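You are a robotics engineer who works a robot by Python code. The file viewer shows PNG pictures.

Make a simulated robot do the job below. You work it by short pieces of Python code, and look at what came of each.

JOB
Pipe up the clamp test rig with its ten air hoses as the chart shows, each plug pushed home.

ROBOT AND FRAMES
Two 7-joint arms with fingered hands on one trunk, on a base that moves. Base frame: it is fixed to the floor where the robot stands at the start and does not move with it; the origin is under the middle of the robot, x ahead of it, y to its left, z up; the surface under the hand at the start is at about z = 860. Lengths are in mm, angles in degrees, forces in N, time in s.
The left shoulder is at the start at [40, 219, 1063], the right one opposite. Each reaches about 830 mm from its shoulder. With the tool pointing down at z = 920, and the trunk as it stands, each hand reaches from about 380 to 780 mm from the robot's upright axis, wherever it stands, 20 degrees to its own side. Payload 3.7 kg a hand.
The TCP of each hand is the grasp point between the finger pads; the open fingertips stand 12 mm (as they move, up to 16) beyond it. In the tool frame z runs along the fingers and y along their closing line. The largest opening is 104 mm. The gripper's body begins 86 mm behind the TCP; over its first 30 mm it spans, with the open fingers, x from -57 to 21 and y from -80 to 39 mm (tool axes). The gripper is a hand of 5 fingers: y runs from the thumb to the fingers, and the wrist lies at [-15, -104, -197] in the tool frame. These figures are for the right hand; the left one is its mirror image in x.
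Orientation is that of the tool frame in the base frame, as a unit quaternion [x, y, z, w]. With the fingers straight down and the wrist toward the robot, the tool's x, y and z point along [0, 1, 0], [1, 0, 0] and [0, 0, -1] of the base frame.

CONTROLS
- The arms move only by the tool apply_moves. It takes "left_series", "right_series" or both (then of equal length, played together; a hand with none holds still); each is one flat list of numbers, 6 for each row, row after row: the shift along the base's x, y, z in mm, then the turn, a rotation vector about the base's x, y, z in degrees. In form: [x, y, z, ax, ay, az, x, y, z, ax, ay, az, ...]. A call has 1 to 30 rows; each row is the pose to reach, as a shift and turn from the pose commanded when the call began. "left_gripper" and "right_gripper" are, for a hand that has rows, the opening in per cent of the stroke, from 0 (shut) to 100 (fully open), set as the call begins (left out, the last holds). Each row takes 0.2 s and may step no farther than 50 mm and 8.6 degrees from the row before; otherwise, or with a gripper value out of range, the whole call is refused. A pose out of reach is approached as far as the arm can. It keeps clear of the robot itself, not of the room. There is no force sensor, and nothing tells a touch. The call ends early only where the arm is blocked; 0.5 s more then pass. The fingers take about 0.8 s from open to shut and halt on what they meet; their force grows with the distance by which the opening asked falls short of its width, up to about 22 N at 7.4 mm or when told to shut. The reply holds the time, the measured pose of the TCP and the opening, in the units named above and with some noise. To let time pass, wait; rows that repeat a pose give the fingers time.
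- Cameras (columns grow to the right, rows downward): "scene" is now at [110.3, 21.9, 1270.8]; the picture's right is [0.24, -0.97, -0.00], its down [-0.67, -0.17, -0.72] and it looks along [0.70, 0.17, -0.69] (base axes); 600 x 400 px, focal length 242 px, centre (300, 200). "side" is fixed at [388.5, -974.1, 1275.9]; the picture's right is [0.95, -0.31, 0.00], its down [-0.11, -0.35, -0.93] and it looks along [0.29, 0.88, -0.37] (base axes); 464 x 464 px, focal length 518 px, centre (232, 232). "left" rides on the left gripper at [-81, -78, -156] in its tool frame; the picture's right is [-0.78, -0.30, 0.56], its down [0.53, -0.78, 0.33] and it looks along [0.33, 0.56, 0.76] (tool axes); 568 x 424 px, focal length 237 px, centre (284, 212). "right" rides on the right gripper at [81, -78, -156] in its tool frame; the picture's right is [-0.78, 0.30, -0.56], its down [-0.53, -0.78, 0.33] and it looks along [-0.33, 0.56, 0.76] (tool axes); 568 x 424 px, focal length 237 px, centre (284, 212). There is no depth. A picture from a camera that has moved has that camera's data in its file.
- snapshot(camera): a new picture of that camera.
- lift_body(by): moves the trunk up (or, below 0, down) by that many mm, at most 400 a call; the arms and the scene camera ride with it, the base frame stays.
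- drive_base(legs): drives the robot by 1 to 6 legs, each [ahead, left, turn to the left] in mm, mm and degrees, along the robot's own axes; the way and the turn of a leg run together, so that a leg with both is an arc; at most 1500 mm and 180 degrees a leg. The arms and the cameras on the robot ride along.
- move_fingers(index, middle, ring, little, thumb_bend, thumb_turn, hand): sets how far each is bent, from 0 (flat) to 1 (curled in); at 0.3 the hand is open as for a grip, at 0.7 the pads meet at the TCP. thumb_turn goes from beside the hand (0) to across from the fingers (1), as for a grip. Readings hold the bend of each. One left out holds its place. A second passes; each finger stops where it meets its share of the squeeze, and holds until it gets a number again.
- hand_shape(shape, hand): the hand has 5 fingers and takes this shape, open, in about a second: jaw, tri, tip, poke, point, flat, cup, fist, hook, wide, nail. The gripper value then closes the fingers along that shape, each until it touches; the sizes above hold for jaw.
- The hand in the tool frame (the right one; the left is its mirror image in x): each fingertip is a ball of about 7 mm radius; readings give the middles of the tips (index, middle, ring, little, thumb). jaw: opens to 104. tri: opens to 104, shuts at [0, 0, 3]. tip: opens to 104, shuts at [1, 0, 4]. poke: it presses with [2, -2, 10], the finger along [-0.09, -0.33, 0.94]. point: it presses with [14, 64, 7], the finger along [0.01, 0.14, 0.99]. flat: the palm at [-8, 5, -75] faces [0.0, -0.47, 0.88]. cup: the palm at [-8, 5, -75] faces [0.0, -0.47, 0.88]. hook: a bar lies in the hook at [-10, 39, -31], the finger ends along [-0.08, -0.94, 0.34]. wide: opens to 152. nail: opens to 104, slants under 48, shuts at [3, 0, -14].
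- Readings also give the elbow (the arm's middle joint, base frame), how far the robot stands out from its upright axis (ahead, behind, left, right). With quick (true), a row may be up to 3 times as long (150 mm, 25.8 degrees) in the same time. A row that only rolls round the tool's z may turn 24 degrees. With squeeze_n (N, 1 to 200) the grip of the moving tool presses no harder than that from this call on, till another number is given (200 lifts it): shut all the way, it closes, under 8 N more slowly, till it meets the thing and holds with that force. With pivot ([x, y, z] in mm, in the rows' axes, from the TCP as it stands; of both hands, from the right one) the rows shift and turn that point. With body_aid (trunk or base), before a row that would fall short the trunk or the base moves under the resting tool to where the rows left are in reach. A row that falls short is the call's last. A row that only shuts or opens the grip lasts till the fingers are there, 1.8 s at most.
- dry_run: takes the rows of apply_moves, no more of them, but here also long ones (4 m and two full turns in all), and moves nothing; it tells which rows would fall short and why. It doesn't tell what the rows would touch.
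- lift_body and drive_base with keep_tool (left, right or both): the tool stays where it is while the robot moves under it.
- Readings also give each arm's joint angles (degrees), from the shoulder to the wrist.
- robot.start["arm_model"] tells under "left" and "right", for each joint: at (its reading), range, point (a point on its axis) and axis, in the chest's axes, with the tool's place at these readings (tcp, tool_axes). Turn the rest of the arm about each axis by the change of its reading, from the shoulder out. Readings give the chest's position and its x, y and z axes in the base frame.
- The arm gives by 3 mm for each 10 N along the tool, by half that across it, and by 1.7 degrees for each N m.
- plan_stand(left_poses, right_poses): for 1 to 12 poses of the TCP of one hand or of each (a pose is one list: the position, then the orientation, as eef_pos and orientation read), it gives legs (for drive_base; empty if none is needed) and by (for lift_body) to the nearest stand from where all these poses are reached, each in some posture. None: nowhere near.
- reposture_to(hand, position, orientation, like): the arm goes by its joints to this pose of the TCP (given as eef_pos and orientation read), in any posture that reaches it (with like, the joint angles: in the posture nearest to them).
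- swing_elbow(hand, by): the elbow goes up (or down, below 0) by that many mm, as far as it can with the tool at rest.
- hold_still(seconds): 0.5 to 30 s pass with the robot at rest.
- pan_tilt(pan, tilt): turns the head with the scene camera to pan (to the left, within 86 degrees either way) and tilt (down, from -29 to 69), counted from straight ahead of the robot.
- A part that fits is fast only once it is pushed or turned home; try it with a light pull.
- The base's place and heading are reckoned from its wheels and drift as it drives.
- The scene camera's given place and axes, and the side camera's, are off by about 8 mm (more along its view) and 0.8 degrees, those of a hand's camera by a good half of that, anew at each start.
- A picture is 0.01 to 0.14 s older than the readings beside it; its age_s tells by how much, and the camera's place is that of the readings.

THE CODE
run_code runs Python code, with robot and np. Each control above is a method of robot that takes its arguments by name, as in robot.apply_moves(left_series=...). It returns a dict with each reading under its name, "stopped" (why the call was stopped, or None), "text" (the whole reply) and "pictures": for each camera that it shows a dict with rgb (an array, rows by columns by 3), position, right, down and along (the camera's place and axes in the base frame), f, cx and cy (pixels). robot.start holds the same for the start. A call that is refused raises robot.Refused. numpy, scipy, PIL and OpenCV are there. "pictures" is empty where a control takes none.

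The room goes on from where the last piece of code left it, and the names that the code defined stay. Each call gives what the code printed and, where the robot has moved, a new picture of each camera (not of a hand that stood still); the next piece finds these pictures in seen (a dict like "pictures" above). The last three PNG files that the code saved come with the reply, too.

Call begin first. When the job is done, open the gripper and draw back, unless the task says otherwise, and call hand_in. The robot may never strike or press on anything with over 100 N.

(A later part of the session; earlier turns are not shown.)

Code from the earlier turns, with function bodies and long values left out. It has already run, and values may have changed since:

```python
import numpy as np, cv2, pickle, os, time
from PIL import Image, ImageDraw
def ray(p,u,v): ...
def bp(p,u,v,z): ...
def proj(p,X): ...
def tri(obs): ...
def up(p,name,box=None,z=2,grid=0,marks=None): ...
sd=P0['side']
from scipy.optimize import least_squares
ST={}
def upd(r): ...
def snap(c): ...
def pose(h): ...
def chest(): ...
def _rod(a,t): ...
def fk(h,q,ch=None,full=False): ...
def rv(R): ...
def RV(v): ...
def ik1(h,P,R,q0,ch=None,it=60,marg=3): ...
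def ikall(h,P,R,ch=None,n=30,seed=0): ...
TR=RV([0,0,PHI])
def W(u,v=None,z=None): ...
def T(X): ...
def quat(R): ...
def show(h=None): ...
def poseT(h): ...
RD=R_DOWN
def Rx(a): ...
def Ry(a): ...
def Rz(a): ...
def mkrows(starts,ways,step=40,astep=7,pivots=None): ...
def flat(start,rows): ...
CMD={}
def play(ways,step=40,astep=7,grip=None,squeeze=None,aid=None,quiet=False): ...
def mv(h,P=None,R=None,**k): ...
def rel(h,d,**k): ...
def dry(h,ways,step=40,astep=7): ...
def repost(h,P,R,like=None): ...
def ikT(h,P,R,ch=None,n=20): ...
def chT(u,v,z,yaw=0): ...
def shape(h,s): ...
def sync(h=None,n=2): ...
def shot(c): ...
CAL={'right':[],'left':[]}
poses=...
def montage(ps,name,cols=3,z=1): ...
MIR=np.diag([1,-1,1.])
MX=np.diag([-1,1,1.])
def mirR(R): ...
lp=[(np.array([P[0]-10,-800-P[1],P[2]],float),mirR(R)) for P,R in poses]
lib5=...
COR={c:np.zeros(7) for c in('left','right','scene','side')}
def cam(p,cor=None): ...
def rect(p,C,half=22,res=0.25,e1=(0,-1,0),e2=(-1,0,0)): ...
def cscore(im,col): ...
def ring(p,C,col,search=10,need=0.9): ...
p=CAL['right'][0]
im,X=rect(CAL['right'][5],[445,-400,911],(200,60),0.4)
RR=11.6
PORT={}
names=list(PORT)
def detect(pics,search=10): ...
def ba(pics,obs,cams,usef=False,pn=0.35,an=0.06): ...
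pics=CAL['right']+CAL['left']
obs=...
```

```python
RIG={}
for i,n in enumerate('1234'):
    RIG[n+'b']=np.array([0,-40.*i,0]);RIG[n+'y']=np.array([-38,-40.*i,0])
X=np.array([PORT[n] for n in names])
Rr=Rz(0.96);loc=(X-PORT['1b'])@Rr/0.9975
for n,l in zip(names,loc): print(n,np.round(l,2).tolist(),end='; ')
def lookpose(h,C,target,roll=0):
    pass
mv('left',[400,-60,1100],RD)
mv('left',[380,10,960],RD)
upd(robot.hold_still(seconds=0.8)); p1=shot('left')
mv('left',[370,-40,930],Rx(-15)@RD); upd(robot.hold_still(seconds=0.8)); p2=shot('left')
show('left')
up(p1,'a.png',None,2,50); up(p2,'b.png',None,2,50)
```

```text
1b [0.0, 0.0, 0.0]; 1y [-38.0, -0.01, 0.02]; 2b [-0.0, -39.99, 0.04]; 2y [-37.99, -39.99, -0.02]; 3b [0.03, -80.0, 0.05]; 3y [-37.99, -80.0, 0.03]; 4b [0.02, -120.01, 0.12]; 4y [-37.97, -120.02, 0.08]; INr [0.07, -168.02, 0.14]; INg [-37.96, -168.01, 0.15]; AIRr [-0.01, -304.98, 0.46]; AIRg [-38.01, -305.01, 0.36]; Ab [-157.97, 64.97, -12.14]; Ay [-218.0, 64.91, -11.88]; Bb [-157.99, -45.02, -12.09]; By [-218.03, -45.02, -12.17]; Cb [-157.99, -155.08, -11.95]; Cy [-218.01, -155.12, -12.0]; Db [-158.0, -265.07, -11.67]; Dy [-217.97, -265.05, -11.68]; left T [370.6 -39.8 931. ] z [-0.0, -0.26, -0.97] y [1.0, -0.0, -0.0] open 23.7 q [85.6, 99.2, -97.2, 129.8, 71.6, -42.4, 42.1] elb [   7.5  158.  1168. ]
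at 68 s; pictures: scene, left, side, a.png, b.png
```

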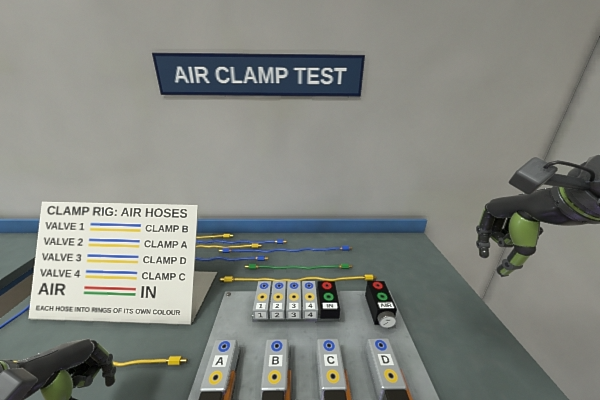

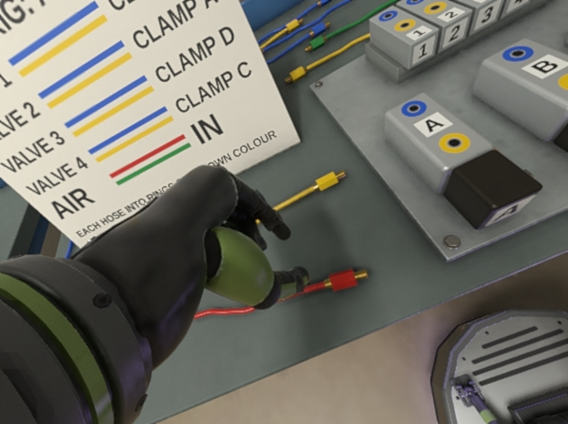

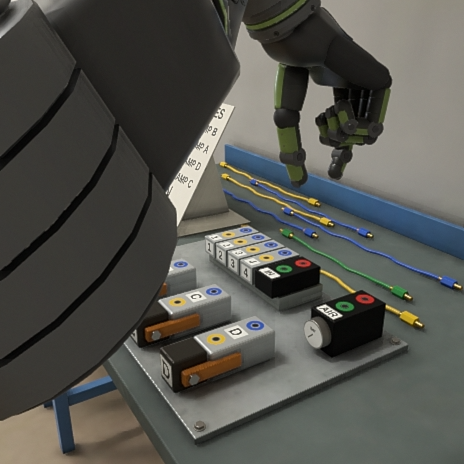

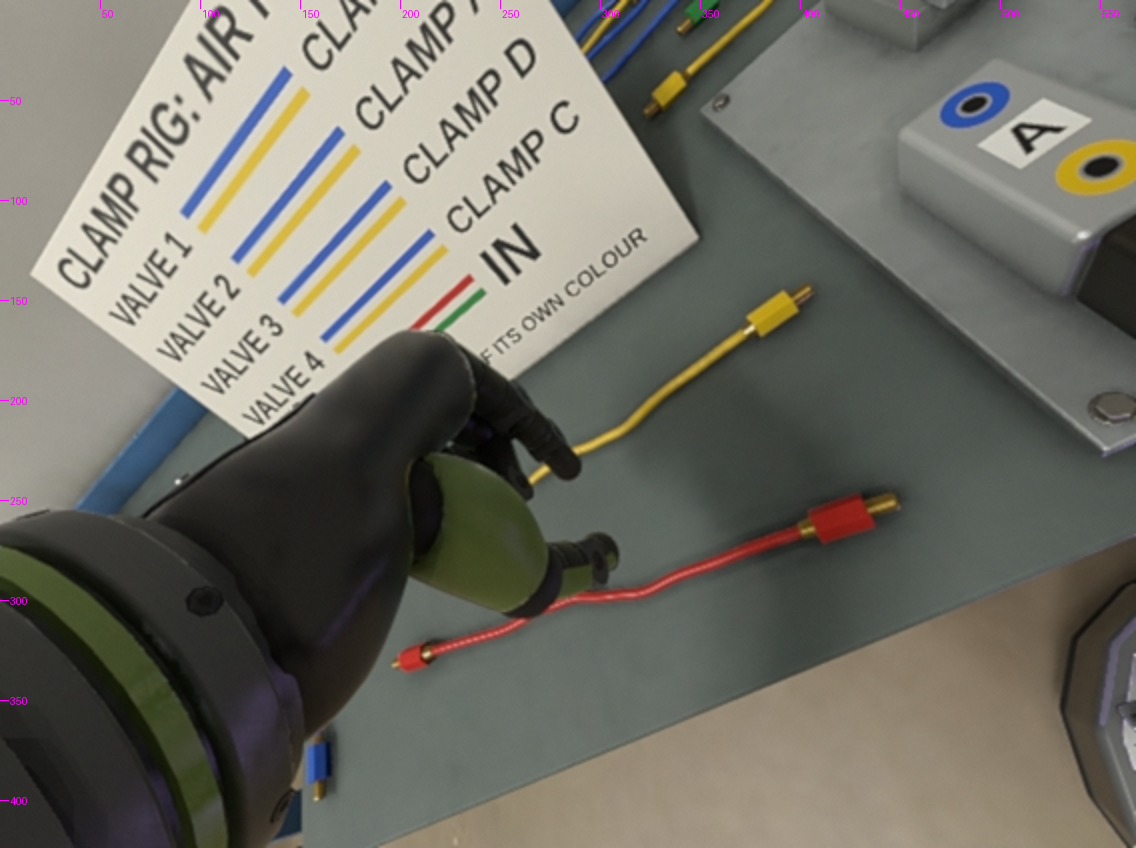

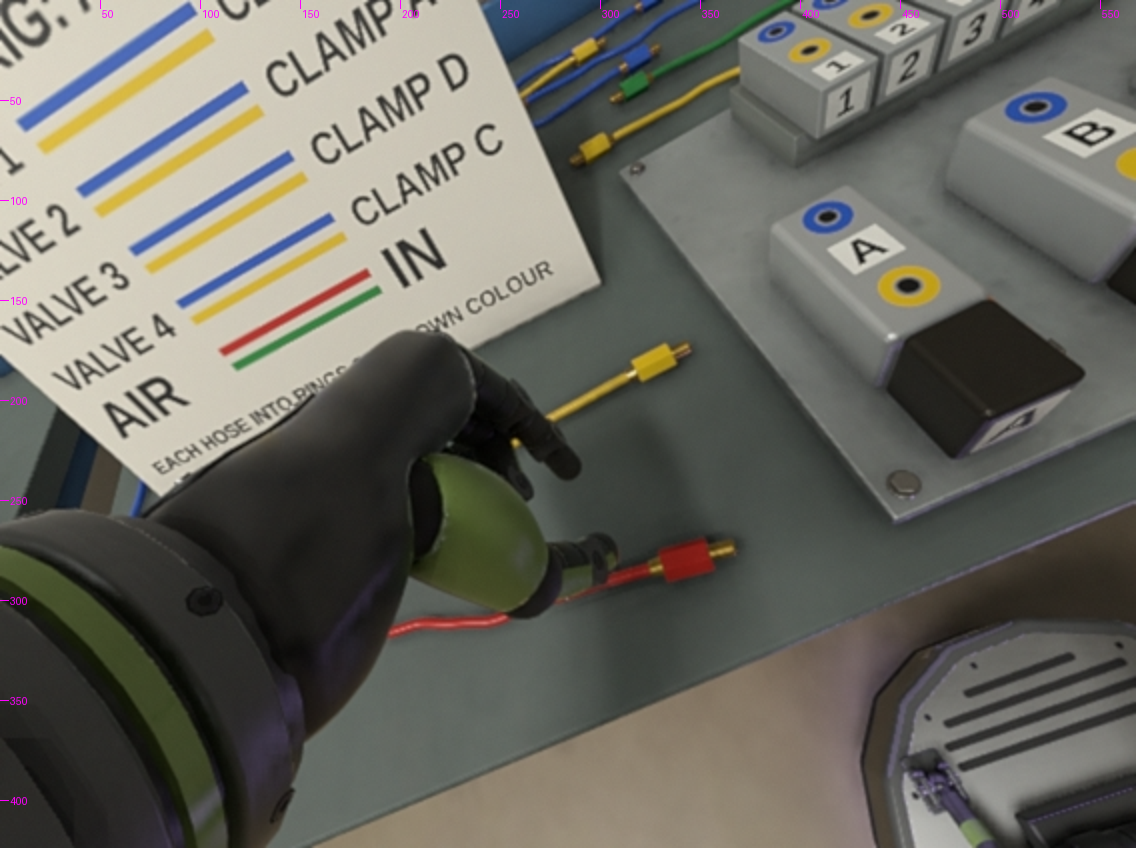

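```python
lib6=r'''
RIG={}
for i,n in enumerate('1234'):
    RIG[n+'b']=np.array([0,-40.*i,0]);RIG[n+'y']=np.array([-38,-40.*i,0])
RIG['INr']=np.array([0,-168.,0]);RIG['INg']=np.array([-38,-168.,0]);RIG['AIRr']=np.array([0,-305.,0]);RIG['AIRg']=np.array([-38,-305.,0])
for i,n in enumerate('ABCD'):
    RIG[n+'b']=np.array([-158,65-110.*i,-12]);RIG[n+'y']=np.array([-218,65-110.*i,-12])
names=list(RIG)
def setrig(x):
    global RIGP
    RIGP=np.array(x,float)
    for n in names: PORT[n]=RIGP[:3]+Rz(RIGP[3])@RIG[n]
def detect(pics,search=10,need=0.9,only=None):
    obs=[]
    for k,p in enumerate(pics):
        for n in (only or names):
            r=ring(p,PORT[n],n[-1],search,need)
            if r: obs.append((k,n,r[0],r[2]))
    return obs
def ba2(pics,obs,cams,pn=0.6,an=0.05):
    L=np.array([RIG[n] for n in names])
    def un(x):
        cor={c:np.r_[x[6*i:6*i+6],0] for i,c in enumerate(cams)}
        o=6*len(cams);return cor,x[o:o+4],x[o+4:].reshape(-1,6)
    idx={k:[j for j,o in enumerate(obs) if o[0]==k] for k in range(len(pics))}
    def f(x):
        cor,g,d=un(x);res=[];X=g[:3]+L@Rz(g[3]).T
        for k,p in enumerate(pics):
            if not idx[k]: continue
            c=cor.get(p['cam'],COR[p['cam']]).copy();c[:6]+=d[k]
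            res.append((proj(cam(p,c),X[[names.index(obs[j][1]) for j in idx[k]]])-np.array([obs[j][2] for j in idx[k]])).ravel()/0.06)
        res.append((d/np.array([pn]*3+[an]*3)).ravel())
        for i,c in enumerate(cams): res.append(x[6*i:6*i+6]/np.array([8,8,8,1,1,1]))
        return np.concatenate(res)
    x0=np.r_[np.concatenate([COR[c][:6] for c in cams]) if cams else [],RIGP,np.zeros(6*len(pics))]
    s_=least_squares(f,x0,loss='soft_l1',max_nfev=40)
    cor,g,d=un(s_.x);e=s_.fun[:2*len(obs)]*0.06
    J=s_.jac;sd_=np.sqrt(np.diag(np.linalg.inv(J.T@J)))
    print('n',len(obs),'rms px',np.round(np.sqrt((e**2).mean()),3),'pose jitter',np.round(d.std(0),2).tolist(),'rig',np.round(g,2).tolist())
    for i,c in enumerate(cams): print(c,np.round(cor[c],2).tolist(),np.round(sd_[6*i:6*i+6],2).tolist())
    return cor,g,d
'''
open('lib6.py','w').write(lib6); exec(lib6)
setrig([629,-278.5,917,0.96])
CAL['left']+= [p1,p2]
pics=CAL['right']+CAL['left']
obs=detect(pics,5)
cor,g,d=ba2(pics,obs,['right','left']); COR.update(cor); setrig(g)
# side & scene
sd['cam']='side'
robot.pan_tilt(pan=0,tilt=45); upd(robot.hold_still(seconds=0.5)); ps=shot('scene')
def pnp_manual(p,pts):
    f=lambda x:np.r_[(proj(cam(p,np.r_[x,0]),np.array([PORT[n] for n in pts]))-np.array(list(pts.values()))).ravel(),x/np.array([8,8,12,1,1,1])*0.5]
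    s_=least_squares(f,np.zeros(6)); return np.r_[s_.x,0]
COR['side']=pnp_manual(sd,{'Ab':(153.6,242),'Ay':(122.4,249.2),'Cb':(213.6,291.2),'1b':(246,230),'AIRr':(364.4,298.8),'INr':(303.2,263.2),'Dy':(216,339.2)})
print(COR['side'])
allp=pics+[sd,ps]
obs=detect(pics,5)+[(len(pics)+k,n,uv,r_) for k,n,uv,r_ in detect([sd,ps],14,0.7)]
print([(o[0],o[1]) for o in obs if o[0]>=len(pics)])
cor,g,d=ba2(allp,obs,['right','left','side','scene']); COR.update(cor); setrig(g)
X,e=tri([(cam(p1),420.5,259),(cam(p2),343,279.7)]);print(X,e)
X2,e=tri([(cam(p1),386,156.5),(cam(p2),327,181)]);print(X2,e)
ims=[Image.fromarray(rect(p,X,(40,20),0.1)[0]) for p in (p1,p2)]+[Image.fromarray(rect(p,X2,(40,20),0.1)[0]) for p in (p1,p2)]
montage(ims,'a.png',2)
```

```text
n 241 rms px 0.02 pose jitter [0.81, 0.67, 0.73, 0.04, 0.04, 0.03] rig [629.49, -278.47, 916.89, 0.9]
right [2.14, -0.07, -0.84, 0.1, -0.49, -0.14, 0.0] [0.91, 0.92, 0.84, 0.03, 0.03, 0.05]
left [-0.86, 1.22, -7.41, -0.22, -0.12, 0.58, 0.0] [0.86, 1.0, 0.8, 0.03, 0.03, 0.04]
[-2.1 -1.7 -0.6 -0.6 -0.7 -0.1  0. ]
[(18, '1b'), (18, '1y'), (18, '2b'), (18, '2y'), (18, '3b'), (18, '3y'), (18, '4b'), (18, '4y'), (18, 'INr'), (18, 'INg'), (18, 'AIRr'), (18, 'AIRg'), (18, 'Ab'), (18, 'Ay'), (18, 'Bb'), (18, 'By'), (18, 'Cb'), (18, 'Cy'), (18, 'Db'), (18, 'Dy'), (19, '1b'), (19, '1y'), (19, '2b'), (19, '2y'), (19, '3b'), (19, '3y'), (19, '4b'), (19, '4y'), (19, 'INr'), (19, 'INg'), (19, 'AIRr'), (19, 'AIRg'), (19, 'Ab'), (19, 'Ay'), (19, 'Bb'), (19, 'By'), (19, 'Cb'), (19, 'Cy'), (19, 'Db'), (19, 'Dy')]
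n 281 rms px 0.334 pose jitter [0.34, 0.33, 0.64, 0.07, 0.11, 0.05] rig [629.31, -278.29, 917.13, 0.92]
right [2.06, 0.02, -1.14, 0.13, -0.48, -0.16, 0.0] [0.78, 0.8, 0.69, 0.04, 0.04, 0.05]
left [-1.04, 1.19, -7.76, -0.26, -0.11, 0.57, 0.0] [0.75, 0.83, 0.66, 0.04, 0.03, 0.05]
side [-2.2, -1.37, -0.52, -0.46, -0.68, -0.12, 0.0] [1.23, 1.1, 0.92, 0.06, 0.07, 0.06]
scene [-0.01, -0.19, 0.89, -0.15, -0.51, -0.42, 0.0] [5.55, 6.03, 6.24, 0.52, 0.47, 0.08]
[347.  -70.2 872.2] [np.float64(0.6613715834096613), np.float64(0.6249561390975574)]
[ 461.9 -103.5  871. ] [np.float64(0.34281401698991343), np.float64(0.3008753997885498)]
at 70 s; pictures: scene, side, a.png
```

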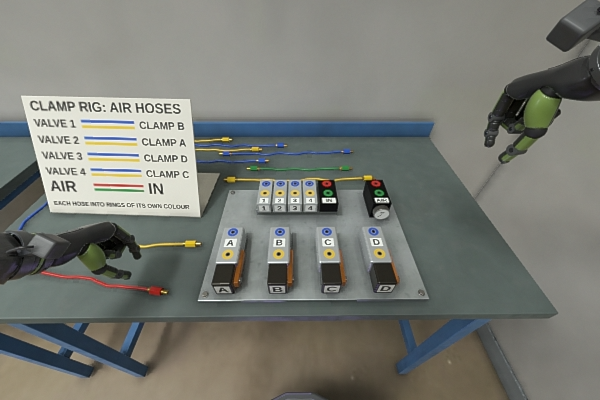

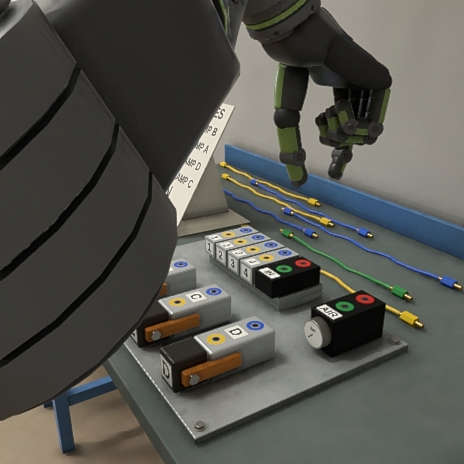

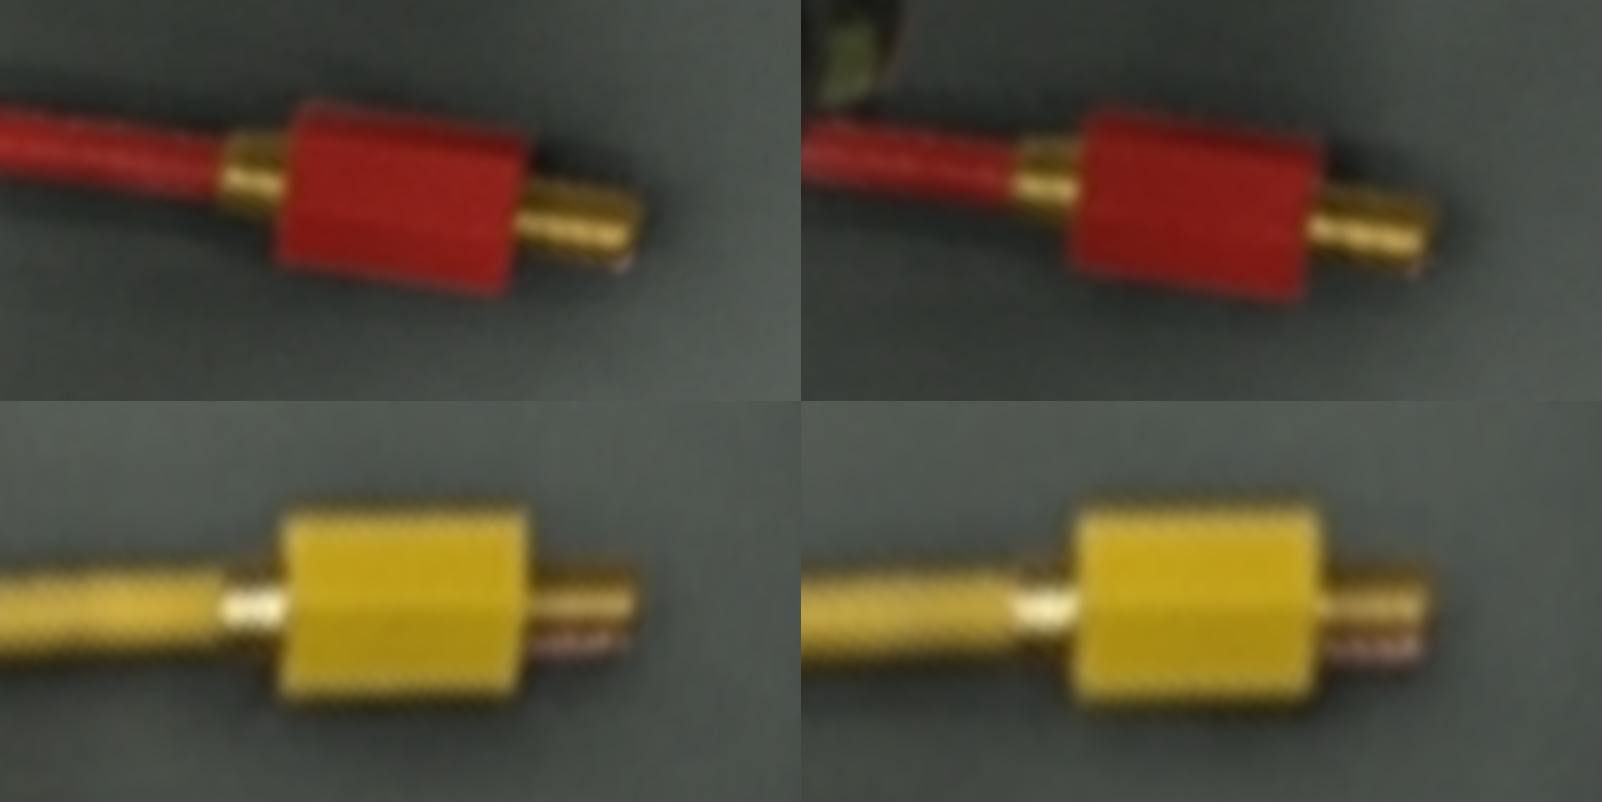

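```python
lib7=r'''
def pnp(p,search=6,need=0.8,only=None,pn=None,an=None,verbose=False):
    """refine this picture's pose on the rings; returns corrected (T-frame) picture"""
    c0=COR[p['cam']].copy();q=cam(p)
    pn=pn or {'scene':3,'side':3}.get(p['cam'],1.0);an=an or {'scene':0.5,'side':0.3}.get(p['cam'],0.1)
    n_=0;x=np.zeros(6)
    for it in range(2):
        ob=detect([q],search if it==0 else 3,need,only)
        if len(ob)<1: break
        X=np.array([PORT[o[1]] for o in ob]);U=np.array([o[2] for o in ob])
        def f(x):
            c=c0.copy();c[:6]+=x
            return np.r_[(proj(cam(p,c),X)-U).ravel()/0.1,x/np.array([pn]*3+[an]*3)]
        s_=least_squares(f,x); s_=least_squares(f,s_.x,loss='soft_l1');x=s_.x
        c=c0.copy();c[:6]+=x;q=cam(p,c);n_=len(ob)
    q['nring']=n_;q['dx']=x
    if verbose and n_: print(p['cam'],'rings',n_,'dx',np.round(x,2).tolist(),'rms',np.round(np.sqrt((s_.fun[:2*n_]**2).mean())*0.1,2))
    return q
'''
open('lib7.py','w').write(lib7); exec(lib7)
obs=detect(pics,5)
cor,g,d=ba2(pics,obs,['right','left']); COR.update(cor); setrig(g)
for p in (sd,ps):
    q=pnp(p,14,0.7,pn=10,an=1,verbose=True); COR[p['cam']][:6]+=q['dx']; print(np.round(COR[p['cam']],2).tolist())
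def blob(p,X,col,half=25):
    p=cam(p);uv=proj(p,X);d=np.linalg.norm(X-p['position']);r=int(half*p['f']/d)+1
    x0,y0=int(uv[0])-r,int(uv[1])-r
    if x0<0 or y0<0: return None
    S=cscore(p['rgb'][y0:y0+2*r,x0:x0+2*r],col)
    S=cv2.resize(S,None,fx=8,fy=8,interpolation=cv2.INTER_CUBIC)
    m=(S>0.5*S.max()).astype(np.uint8);k=int(10*p['f']/d*8)|1
    m=cv2.morphologyEx(m,cv2.MORPH_OPEN,cv2.getStructuringElement(cv2.MORPH_ELLIPSE,(k,k)))
    if m.sum()==0: return None
    ys,xs=np.nonzero(m);return x0+(xs.mean()+.5)/8,y0+(ys.mean()+.5)/8
for X0,col,pl in [([347,-70,867],'r',[p1,p2,CAL['right'][4],sd]),([775,-525,867],'g',[CAL['right'][2],CAL['right'][3],CAL['left'][1],CAL['left'][2],CAL['left'][3],sd])]:
    ob=[]
    for p in pl:
        q=pnp(p);b_=blob(q,np.array(X0,float),col)
        if b_: ob.append((q,*b_))
    print(tri(ob))
q=cam(CAL['right'][4]);uv=proj(q,[462,-103,867]);im1=up(q,None,(uv[0]-20,uv[1]-20,uv[0]+20,uv[1]+20),12)
uv=proj(q,[347,-70,867]);im2=up(q,None,(uv[0]-20,uv[1]-20,uv[0]+20,uv[1]+20),12)
uv=proj(cam(sd),[720,-590,867]);im3=up(sd,None,(uv[0]-20,uv[1]-20,uv[0]+20,uv[1]+20),12)
montage([im1,im2,im3],'a.png')
```

```text
n 241 rms px 0.02 pose jitter [0.8, 0.68, 0.73, 0.04, 0.05, 0.03] rig [629.5, -278.48, 916.88, 0.9]
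right [2.14, -0.06, -0.84, 0.1, -0.49, -0.14, 0.0] [0.91, 0.92, 0.85, 0.03, 0.03, 0.05]
left [-0.86, 1.22, -7.41, -0.22, -0.12, 0.58, 0.0] [0.86, 1.0, 0.81, 0.03, 0.03, 0.04]
side rings 20 dx [-0.29, 1.4, 0.39, 0.06, 0.03, -0.01] rms 0.02
[-2.49, 0.03, -0.13, -0.41, -0.65, -0.13, 0.0]
scene rings 20 dx [-6.39, 0.93, 20.29, 0.12, 0.55, -0.03] rms 0.03
[-6.41, 0.74, 21.18, -0.03, 0.05, -0.45, 0.0]
(array([349.2, -69.2, 863.9]), [np.float64(1.5519060609368869), np.float64(1.5325730059210692), np.float64(2.3187174285148244), np.float64(0.37474840942224713)])
(array([ 775.1, -524.1,  862.7]), [np.float64(0.28065267773232644), np.float64(0.03699824084103316), np.float64(0.03816941057245812), np.float64(0.20494747067436306), np.float64(0.08579252335539535), np.float64(0.45147159029274075)])
at 70 s; pictures: a.png
```

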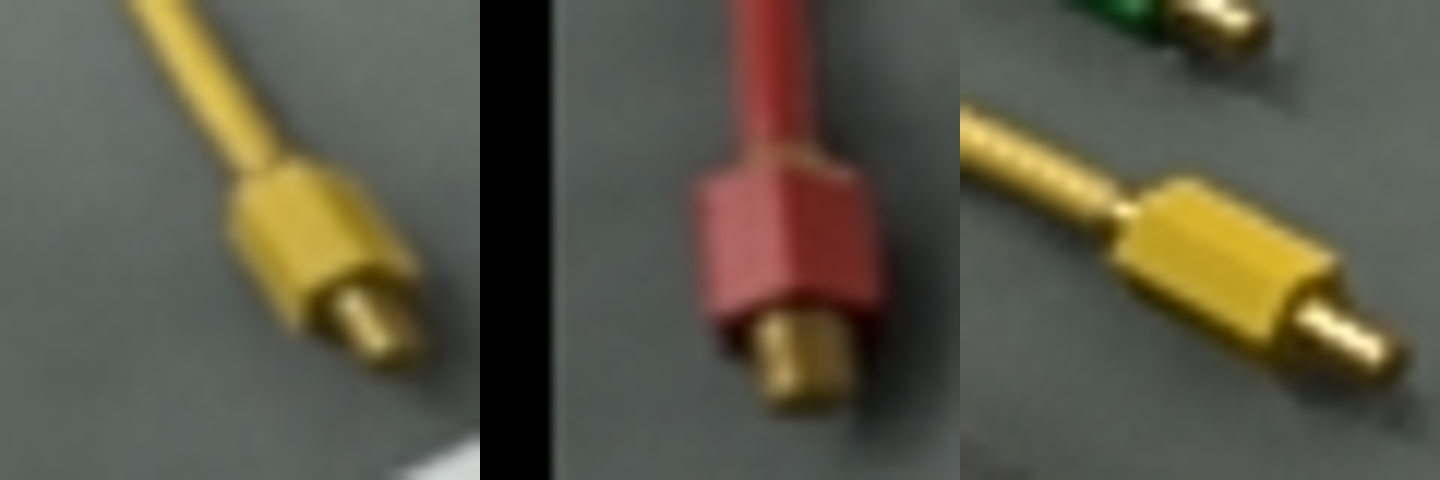

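```python
mv('left',[380,-100,1080],RD)
Rv=Rz(-85)@Ry(0)@Rx(-35)@RD
print(Rv@np.array([.33,.56,.76]))
print(dry('left',[(np.array([330,-200,1060.]),Rv)]))
for o in ikT('left',np.array([330,-200,1060.]),Rv,n=10)[:3]: print(o[0],o[1],T(o[2]),T(o[3]))
```

```text
left pose error [ 3.1 -1.3 -0.1] [ 0.3 -0.2  0.1]
[-0.1 -0.6 -0.8]
every row is in reach
left fingertips at the last pose, as now bent (base frame): [[372.0, -138.0, 1057.0], [399.0, -103.0, 1093.0], [415.0, -95.0, 1091.0], [428.0, -89.0, 1090.0], [359.0, -99.0, 1058.0]]
12.884949907599179 [  60.8   49.   -41.2  101.7  124.9 -102.1  -13.8] [ 235.8   70.6 1079.6] [ 445.8  -85.1 1213.1]
5.931025889477368 [  54.4   42.8  -29.7  101.7  120.  -109.1   -9.2] [ 243.1   48.  1047.6] [ 445.8  -85.1 1213.1]
3.0 [133.4 -20.  144.  101.6  56.4 104.   57.7] [ 268.2 -258.  1368.5] [ 445.9  -84.  1212.7]
at 72 s; pictures: scene, left, side
```

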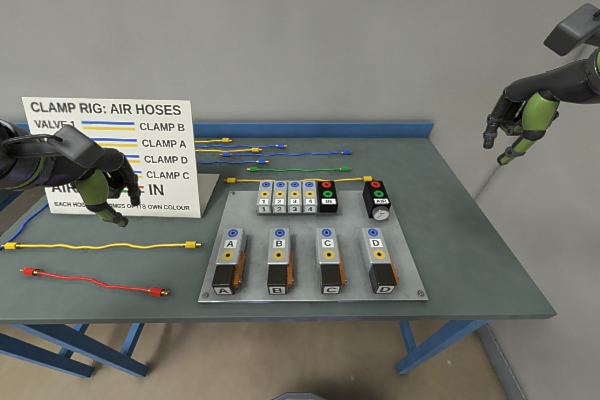

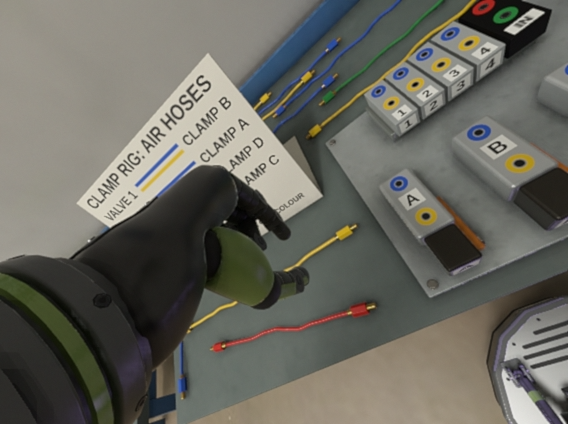

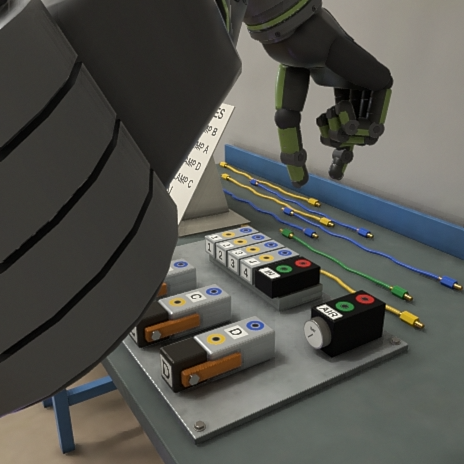

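```python
Rv=Rz(-80)@Rx(-35)@Ry(0)@RD
mv('left',[330,-150,1020],Rv); show('left')
upd(robot.hold_still(seconds=0.5)); pb=shot('left')
q=cam(pb)
mk=[proj(q,[u,-378,z]) for u in (0,100,200,285) for z in (700,855,1000)]
up(pb,'a.png',None,2,50,mk)
```

```text
left T [ 330.3 -151.4 1018.9] z [-0.57, -0.1, -0.82] y [0.18, -0.98, 0.0] open 23.7 q [89.1, 67.0, -88.4, 101.7, 138.7, -84.7, -35.1] elb [ 183.2  123.8 1168.4]
at 77 s; pictures: scene, left, side, a.png
```

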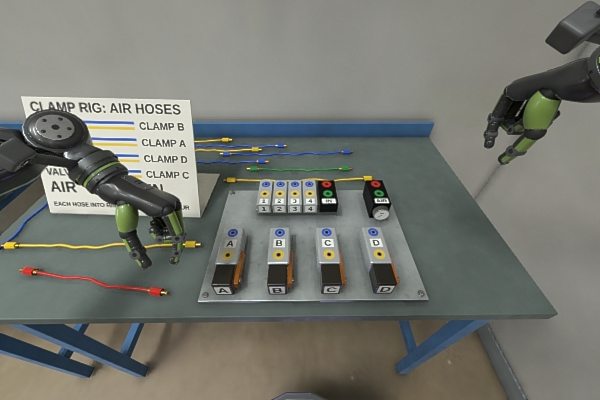

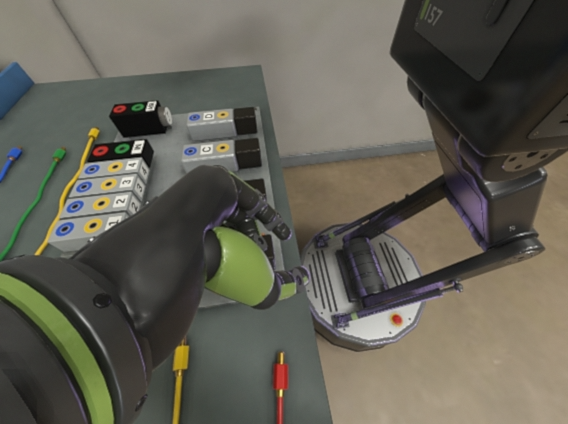

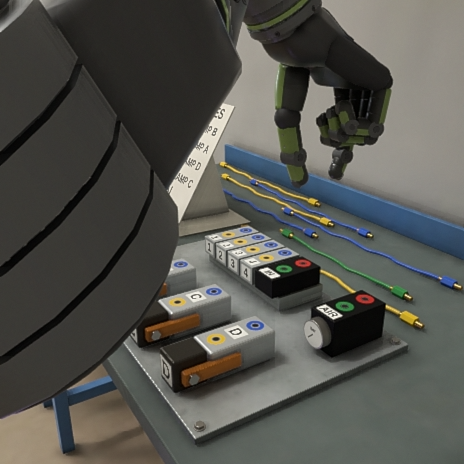

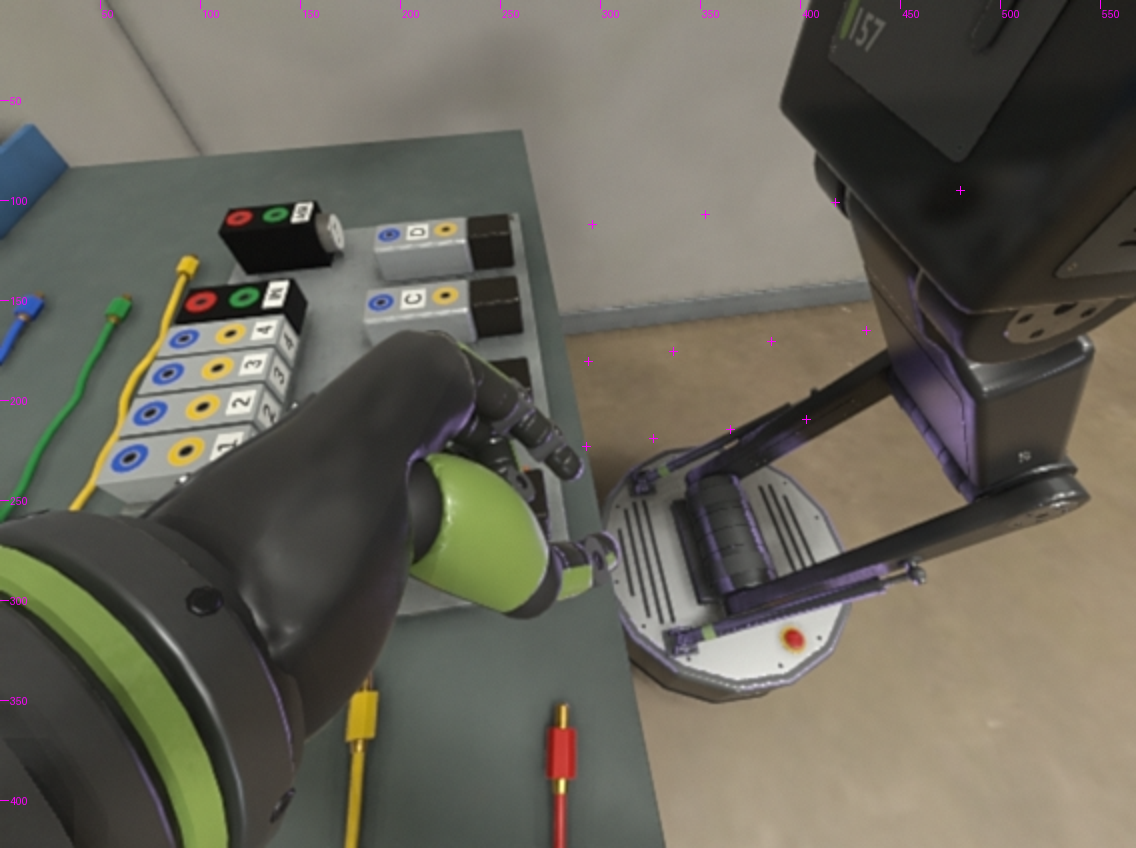

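```python
lib8=r'''
from scipy.spatial import ConvexHull
BL,BR,NL,NR,CL,CR,HR=24.,8.7,12.,4.0,6.,4.0,3.0
def frame(a):
    a=np.asarray(a,float);a=a/np.linalg.norm(a)
    e=np.cross(a,[0,0,1.]) if abs(a[2])<0.9 else np.cross(a,[0,1.,0])
    e/=np.linalg.norm(e);return a,e,np.cross(a,e)
_an=np.linspace(0,2*np.pi,18,endpoint=False)
def cyl(C,a,s0,s1,r):
    a,e,f=frame(a);c=r*(np.cos(_an)[:,None]*e+np.sin(_an)[:,None]*f)
    return np.vstack([C+a*s0+c,C+a*s1+c])
def hull(p,X):
    uv=proj(p,X);return uv[ConvexHull(uv).vertices]
def sdist(poly,G):
    e=np.roll(poly,-1,0)-poly;n=np.stack([e[:,1],-e[:,0]],1);n/=np.linalg.norm(n,axis=1)[:,None]+1e-9
    return (G@n.T-(poly*n).sum(1)).max(1)
def overlay(p,C,a,half=35,size=480,extra=None,draw=True):
    p=cam(p);C=np.asarray(C,float);uv=proj(p,C);r=max(8,int(half*p['f']/((C-p['position'])@p['along'])))
    x0,y0=int(uv[0])-r,int(uv[1])-r;z=size/(2*r)
    im=Image.fromarray(p['rgb']).crop((x0,y0,x0+2*r,y0+2*r)).resize((size,size),Image.BICUBIC);d=ImageDraw.Draw(im)
    if draw and a is not None:
        for X,c in((cyl(C,a,-BL/2,BL/2,BR),(255,0,255)),(cyl(C,a,BL/2,BL/2+NL,NR),(0,255,255))):
            h=(hull(p,X)-[x0,y0])*z;d.line([tuple(x) for x in h]+[tuple(h[0])],fill=c)
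    for X in (extra if extra is not None else []):
        x,y=(proj(p,X)-[x0,y0])*z;d.line([(x-4,y),(x+4,y)],fill=(255,255,255));d.line([(x,y-4),(x,y+4)],fill=(255,255,255))
    d.text((2,2),'%s x0=%d y0=%d z=%.2f'%(p['cam'],x0,y0,z),fill=(255,255,255))
    return im
def chroma(rgb):
    f=rgb.astype(np.float32)+6;return f/f.sum(-1,keepdims=True)
def bodymap(rgb,col):
    f=rgb.astype(np.float32);r,g,b=f[...,0],f[...,1],f[...,2]
    s_={'b':b-np.maximum(r,g),'y':np.minimum(r,g*1.15)-b,'r':r-np.maximum(g,b),'g':g-np.maximum(r,b)}[col]
    return s_
def flatplug(p,C,a,col,z=863.):
    """plug lying on the table: fit centre and heading"""
    p=cam(p);C=np.array([C[0],C[1],z],float)
    b_=blob(p,C,col)
    if b_: C=bp(p,*b_,z)
    return fitplug([p],C,a,col,flat=True)
def fitplug(ps,C,a,col,flat=False,asig=25.,csig=8.,verbose=True):
    ps=[cam(p) for p in ps];C=np.asarray(C,float);a,e,f=frame(a);D=[]
    for p in ps:
        uv=proj(p,C);sc_=p['f']/((C-p['position'])@p['along']);r=int(36*sc_)+2
        H,W_=p['rgb'].shape[:2]
        xs=np.arange(max(0,int(uv[0])-r),min(W_,int(uv[0])+r));ys=np.arange(max(0,int(uv[1])-r),min(H,int(uv[1])+r))
        if len(xs)<4 or len(ys)<4: continue
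        G=np.stack(np.meshgrid(xs+.5,ys+.5),-1).reshape(-1,2);rgb=p['rgb'][ys[0]:ys[-1]+1,xs[0]:xs[-1]+1].reshape(-1,3)
        D.append((p,G,bodymap(rgb,col),bodymap(rgb,'y'),sc_))
    def un(x):
        aa=a+e*np.radians(x[3])+f*np.radians(x[4])*(not flat);c=C+x[:3]*([1,1,0] if flat else 1)
        return c,aa/np.linalg.norm(aa)
    def parts(p,G,c,aa):
        return [sdist(hull(p,cyl(c,aa,*q)),G) for q in((-BL/2,BL/2,BR),(BL/2,BL/2+NL,NR),(-BL/2-CL,-BL/2,CR),(-BL/2-CL-14,-BL/2-CL,HR))]
    x=np.zeros(5)
    for it,soft in enumerate((1.5,0.7,0.45)):
        c,aa=un(x);sel=[]
        for p,G,B,Y,sc_ in D:
            sb,sn,scl,sh=parts(p,G,c,aa);band=(5,3,2.5)[it]*sc_+1.5
            m=(np.minimum(sb,sn)<band)
            ins=(sb<-1.5*sc_)
            hi=np.percentile(B[ins],60) if ins.sum()>3 else B.max()
            out=m&(np.minimum(np.minimum(sb,sn),np.minimum(scl,sh))>1.0)
            lo=np.median(B[out]) if out.sum()>3 else 0;lo=min(lo,0.3*hi)
            Bn=np.clip((B[m]-lo)/max(hi-lo,10),0,1);Bn=np.clip((Bn-0.5)*1.3+0.5,0,1)
            insn=(sn<-0.8*sc_)&(sb>1.0);hn=np.percentile(Y[insn],50) if insn.sum()>2 else 50
            ln=np.median(Y[out]) if out.sum()>3 else 0;ln=min(ln,0.3*hn)
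            Yn=np.clip((Y[m]-ln)/max(hn-ln,20),0,1)
            wb=(np.minimum(scl[m],sh[m])>0.8)|(sb[m]<-0.8)
            if col in 'yr': wb&=(sn[m]>0.8)|(sb[m]<-0.8)
            wn=(sn[m]<band)&(sb[m]>1.0)
            sel.append((p,G[m],Bn,Yn,wb,wn,sc_))
        def fun(x):
            c,aa=un(x);res=[]
            for p,G,Bn,Yn,wb,wn,sc_ in sel:
                sb=sdist(hull(p,cyl(c,aa,-BL/2,BL/2,BR)),G);sn=sdist(hull(p,cyl(c,aa,BL/2,BL/2+NL,NR)),G)
                sg=lambda s_:1/(1+np.exp(np.clip(s_/soft,-30,30)))
                res.append((sg(sb)-Bn)[wb]);res.append((sg(sn)-Yn)[wn])
            return np.r_[np.concatenate(res)/0.25,x[:3]/csig,x[3:]/asig]
        s_=least_squares(fun,x,diff_step=None,x_scale=[1,1,1,3,3],max_nfev=25);x=s_.x
    c,aa=un(x)
    if verbose: print('plug',c,np.round(aa,3).tolist(),'rms',np.round(np.sqrt((s_.fun**2).mean())*0.25,3))
    return c,aa
def settle(t=0.6): return upd(robot.hold_still(seconds=t))
def fine(h,P,R=None,n=1):
    """go to P by measured pose"""
    R=CMD[h][1] if R is None else R
    mv(h,P,R,quiet=True)
    for i in range(n):
        sync(h);mv(h,P,R,quiet=True)
'''
open('lib8.py','w').write(lib8); exec(lib8)
mv('left',[460,-100,1000],RD,grip=35); sync('left'); mv('left',[462,-80,925],RD); settle()
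p=pnp(shot('left'),verbose=True)
C,a=flatplug(p,[464,-103],[0,-1,0],'y')
montage([overlay(p,C,a)],'a.png'); show('left')
```

```text
left pose error [0.1 0.1 3.5] [ 0.3 -0.4 -0. ]
left rings 3 dx [-0.24, 0.23, 0.04, 0.05, 0.01, 0.09] rms 0.01
plug [ 467.3 -105.2  863. ] [0.034, -0.999, 0.0] rms 0.167
left T [462.2 -80.1 928.6] z [0.01, 0.0, -1.0] y [1.0, -0.0, 0.01] open 32.6 q [88.7, 73.2, -98.3, 121.5, 52.7, -59.7, 59.6] elb [ 152.9  140.8 1169.4]
at 83 s; pictures: scene, left, side, a.png
```

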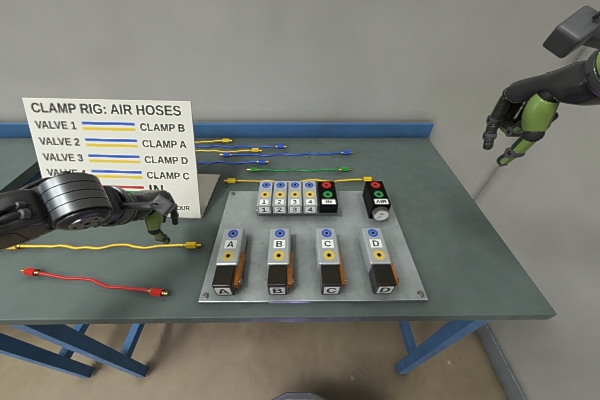

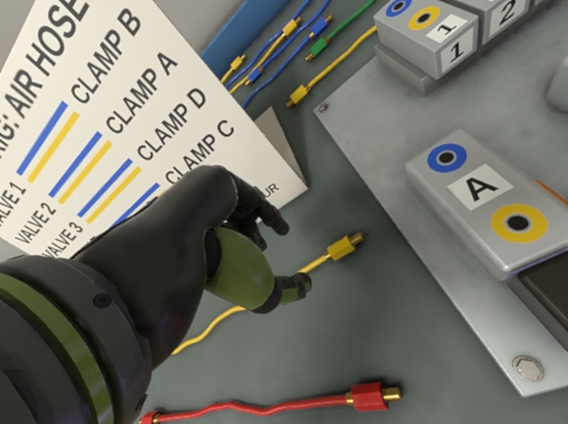

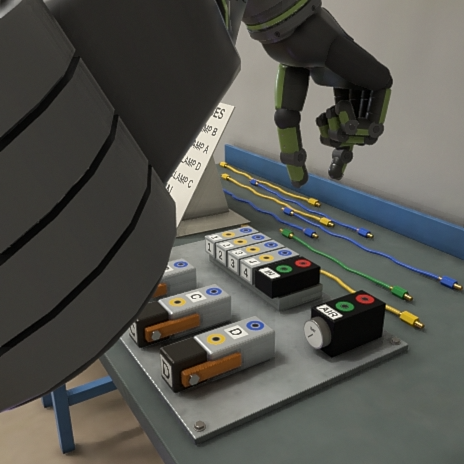

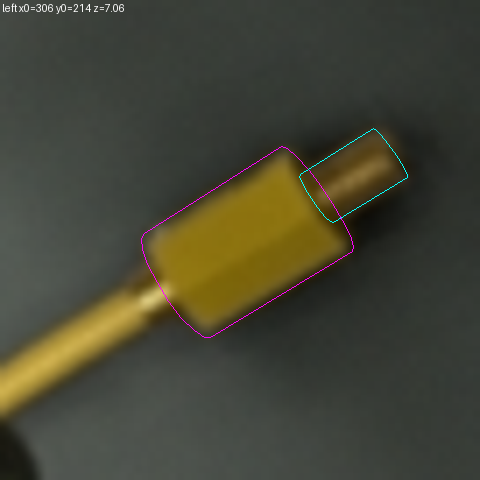

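```python
Rg=Rz(2)@RD
for z in (900,880,872,869):
    mv('left',[467.3,-105.2,z],Rg,quiet=True); a1=poseT('left')[0]; settle(); a2=poseT('left')[0]; settle(); a3=poseT('left')[0]
    print(z,a1,a2,a3,ST['chest position'])
    if z==900: sync('left')
p=shot('left'); P,R=poseT('left')
tips=[P+R@np.array(t) for t in ST['left_fingertips']]
montage([overlay(p,C,a,45,640,tips)],'a.png'); print(tips[0],tips[4])
```

```text
900 [ 468.3 -106.6  903. ] [ 468.1 -106.4  903. ] [ 468.1 -106.4  903.1] [88.2, -368.0, 1173.5]
880 [ 467.6 -103.4  879.8] [ 467.6 -103.5  879.9] [ 467.7 -103.5  880. ] [88.2, -368.0, 1173.5]
872 [ 466.8 -104.   870.8] [ 466.8 -103.4  870.5] [ 466.7 -103.5  870.4] [88.2, -368.0, 1173.5]
869 [ 466.9 -106.4  869.6] [ 466.8 -106.5  869.6] [ 466.8 -106.5  869.7] [88.2, -368.0, 1173.5]
[ 492.  -105.8  866.1] [ 441.  -107.5  866.3]
at 92 s; pictures: scene, left, side, a.png
```

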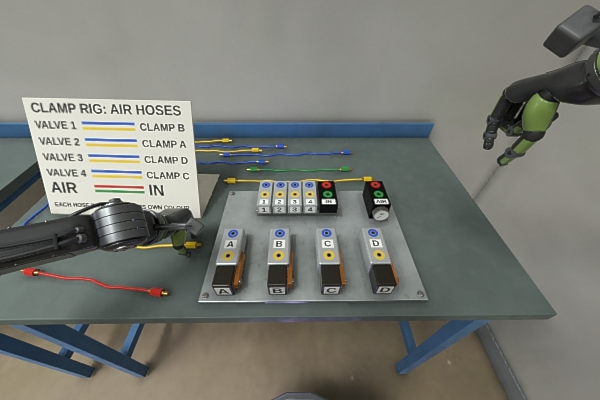

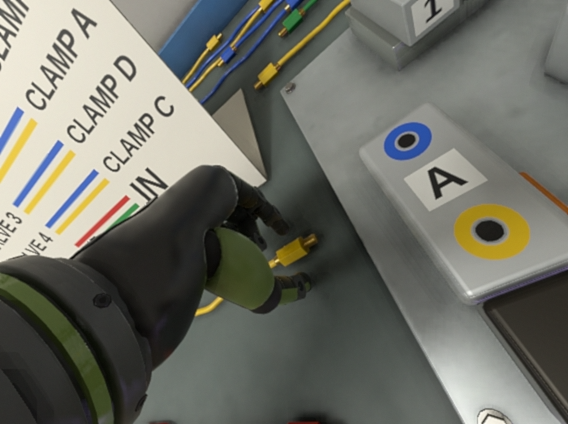

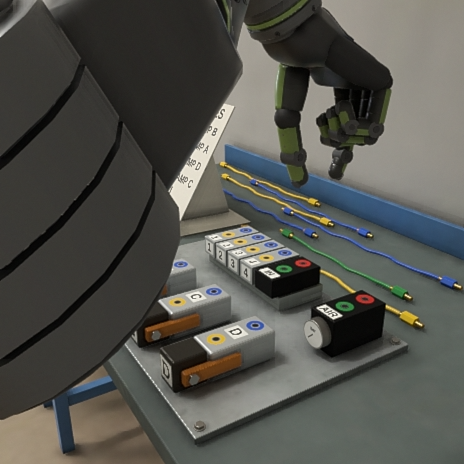

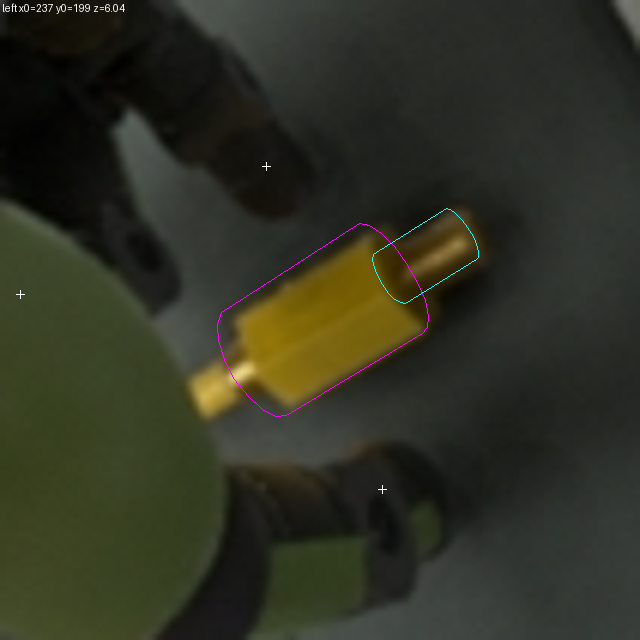

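```python
rel('left',[0,0.5,-2],quiet=True); print(poseT('left')[0])
def grip(h,g,sq=None):
    r=rel(h,[0,0,0],grip=g,squeeze=sq,quiet=True); return r
r=grip('left',0,200); print(r['left_opening'],r['left_fingertips'],poseT('left')[0])
p0=shot('left')
rel('left',[0,0,40],step=15); settle(); print(ST['left_opening'],ST['left_fingertips'])
p=shot('left'); P,R=poseT('left')
tips=[P+R@np.array(t) for t in ST['left_fingertips']]
montage([overlay(p0,C,a,45,560),overlay(p,P+R@[0,0,4],None,45,560,tips)],'a.png')
```

```text
[ 466.6 -104.3  865.6]
4.9 [[-0.9, 8.5, 3.9], [8.9, -4.0, -48.7], [25.7, -7.4, -56.6], [36.4, -8.6, -62.9], [0.6, -9.8, 2.2]] [ 466.6 -102.6  867.4]
0.0 [[-2.5, 2.8, 3.7], [9.1, -2.5, -55.3], [24.7, -6.4, -63.4], [36.8, -6.5, -67.4], [1.9, -3.4, 2.0]]
at 96 s; pictures: scene, left, side, a.png
```

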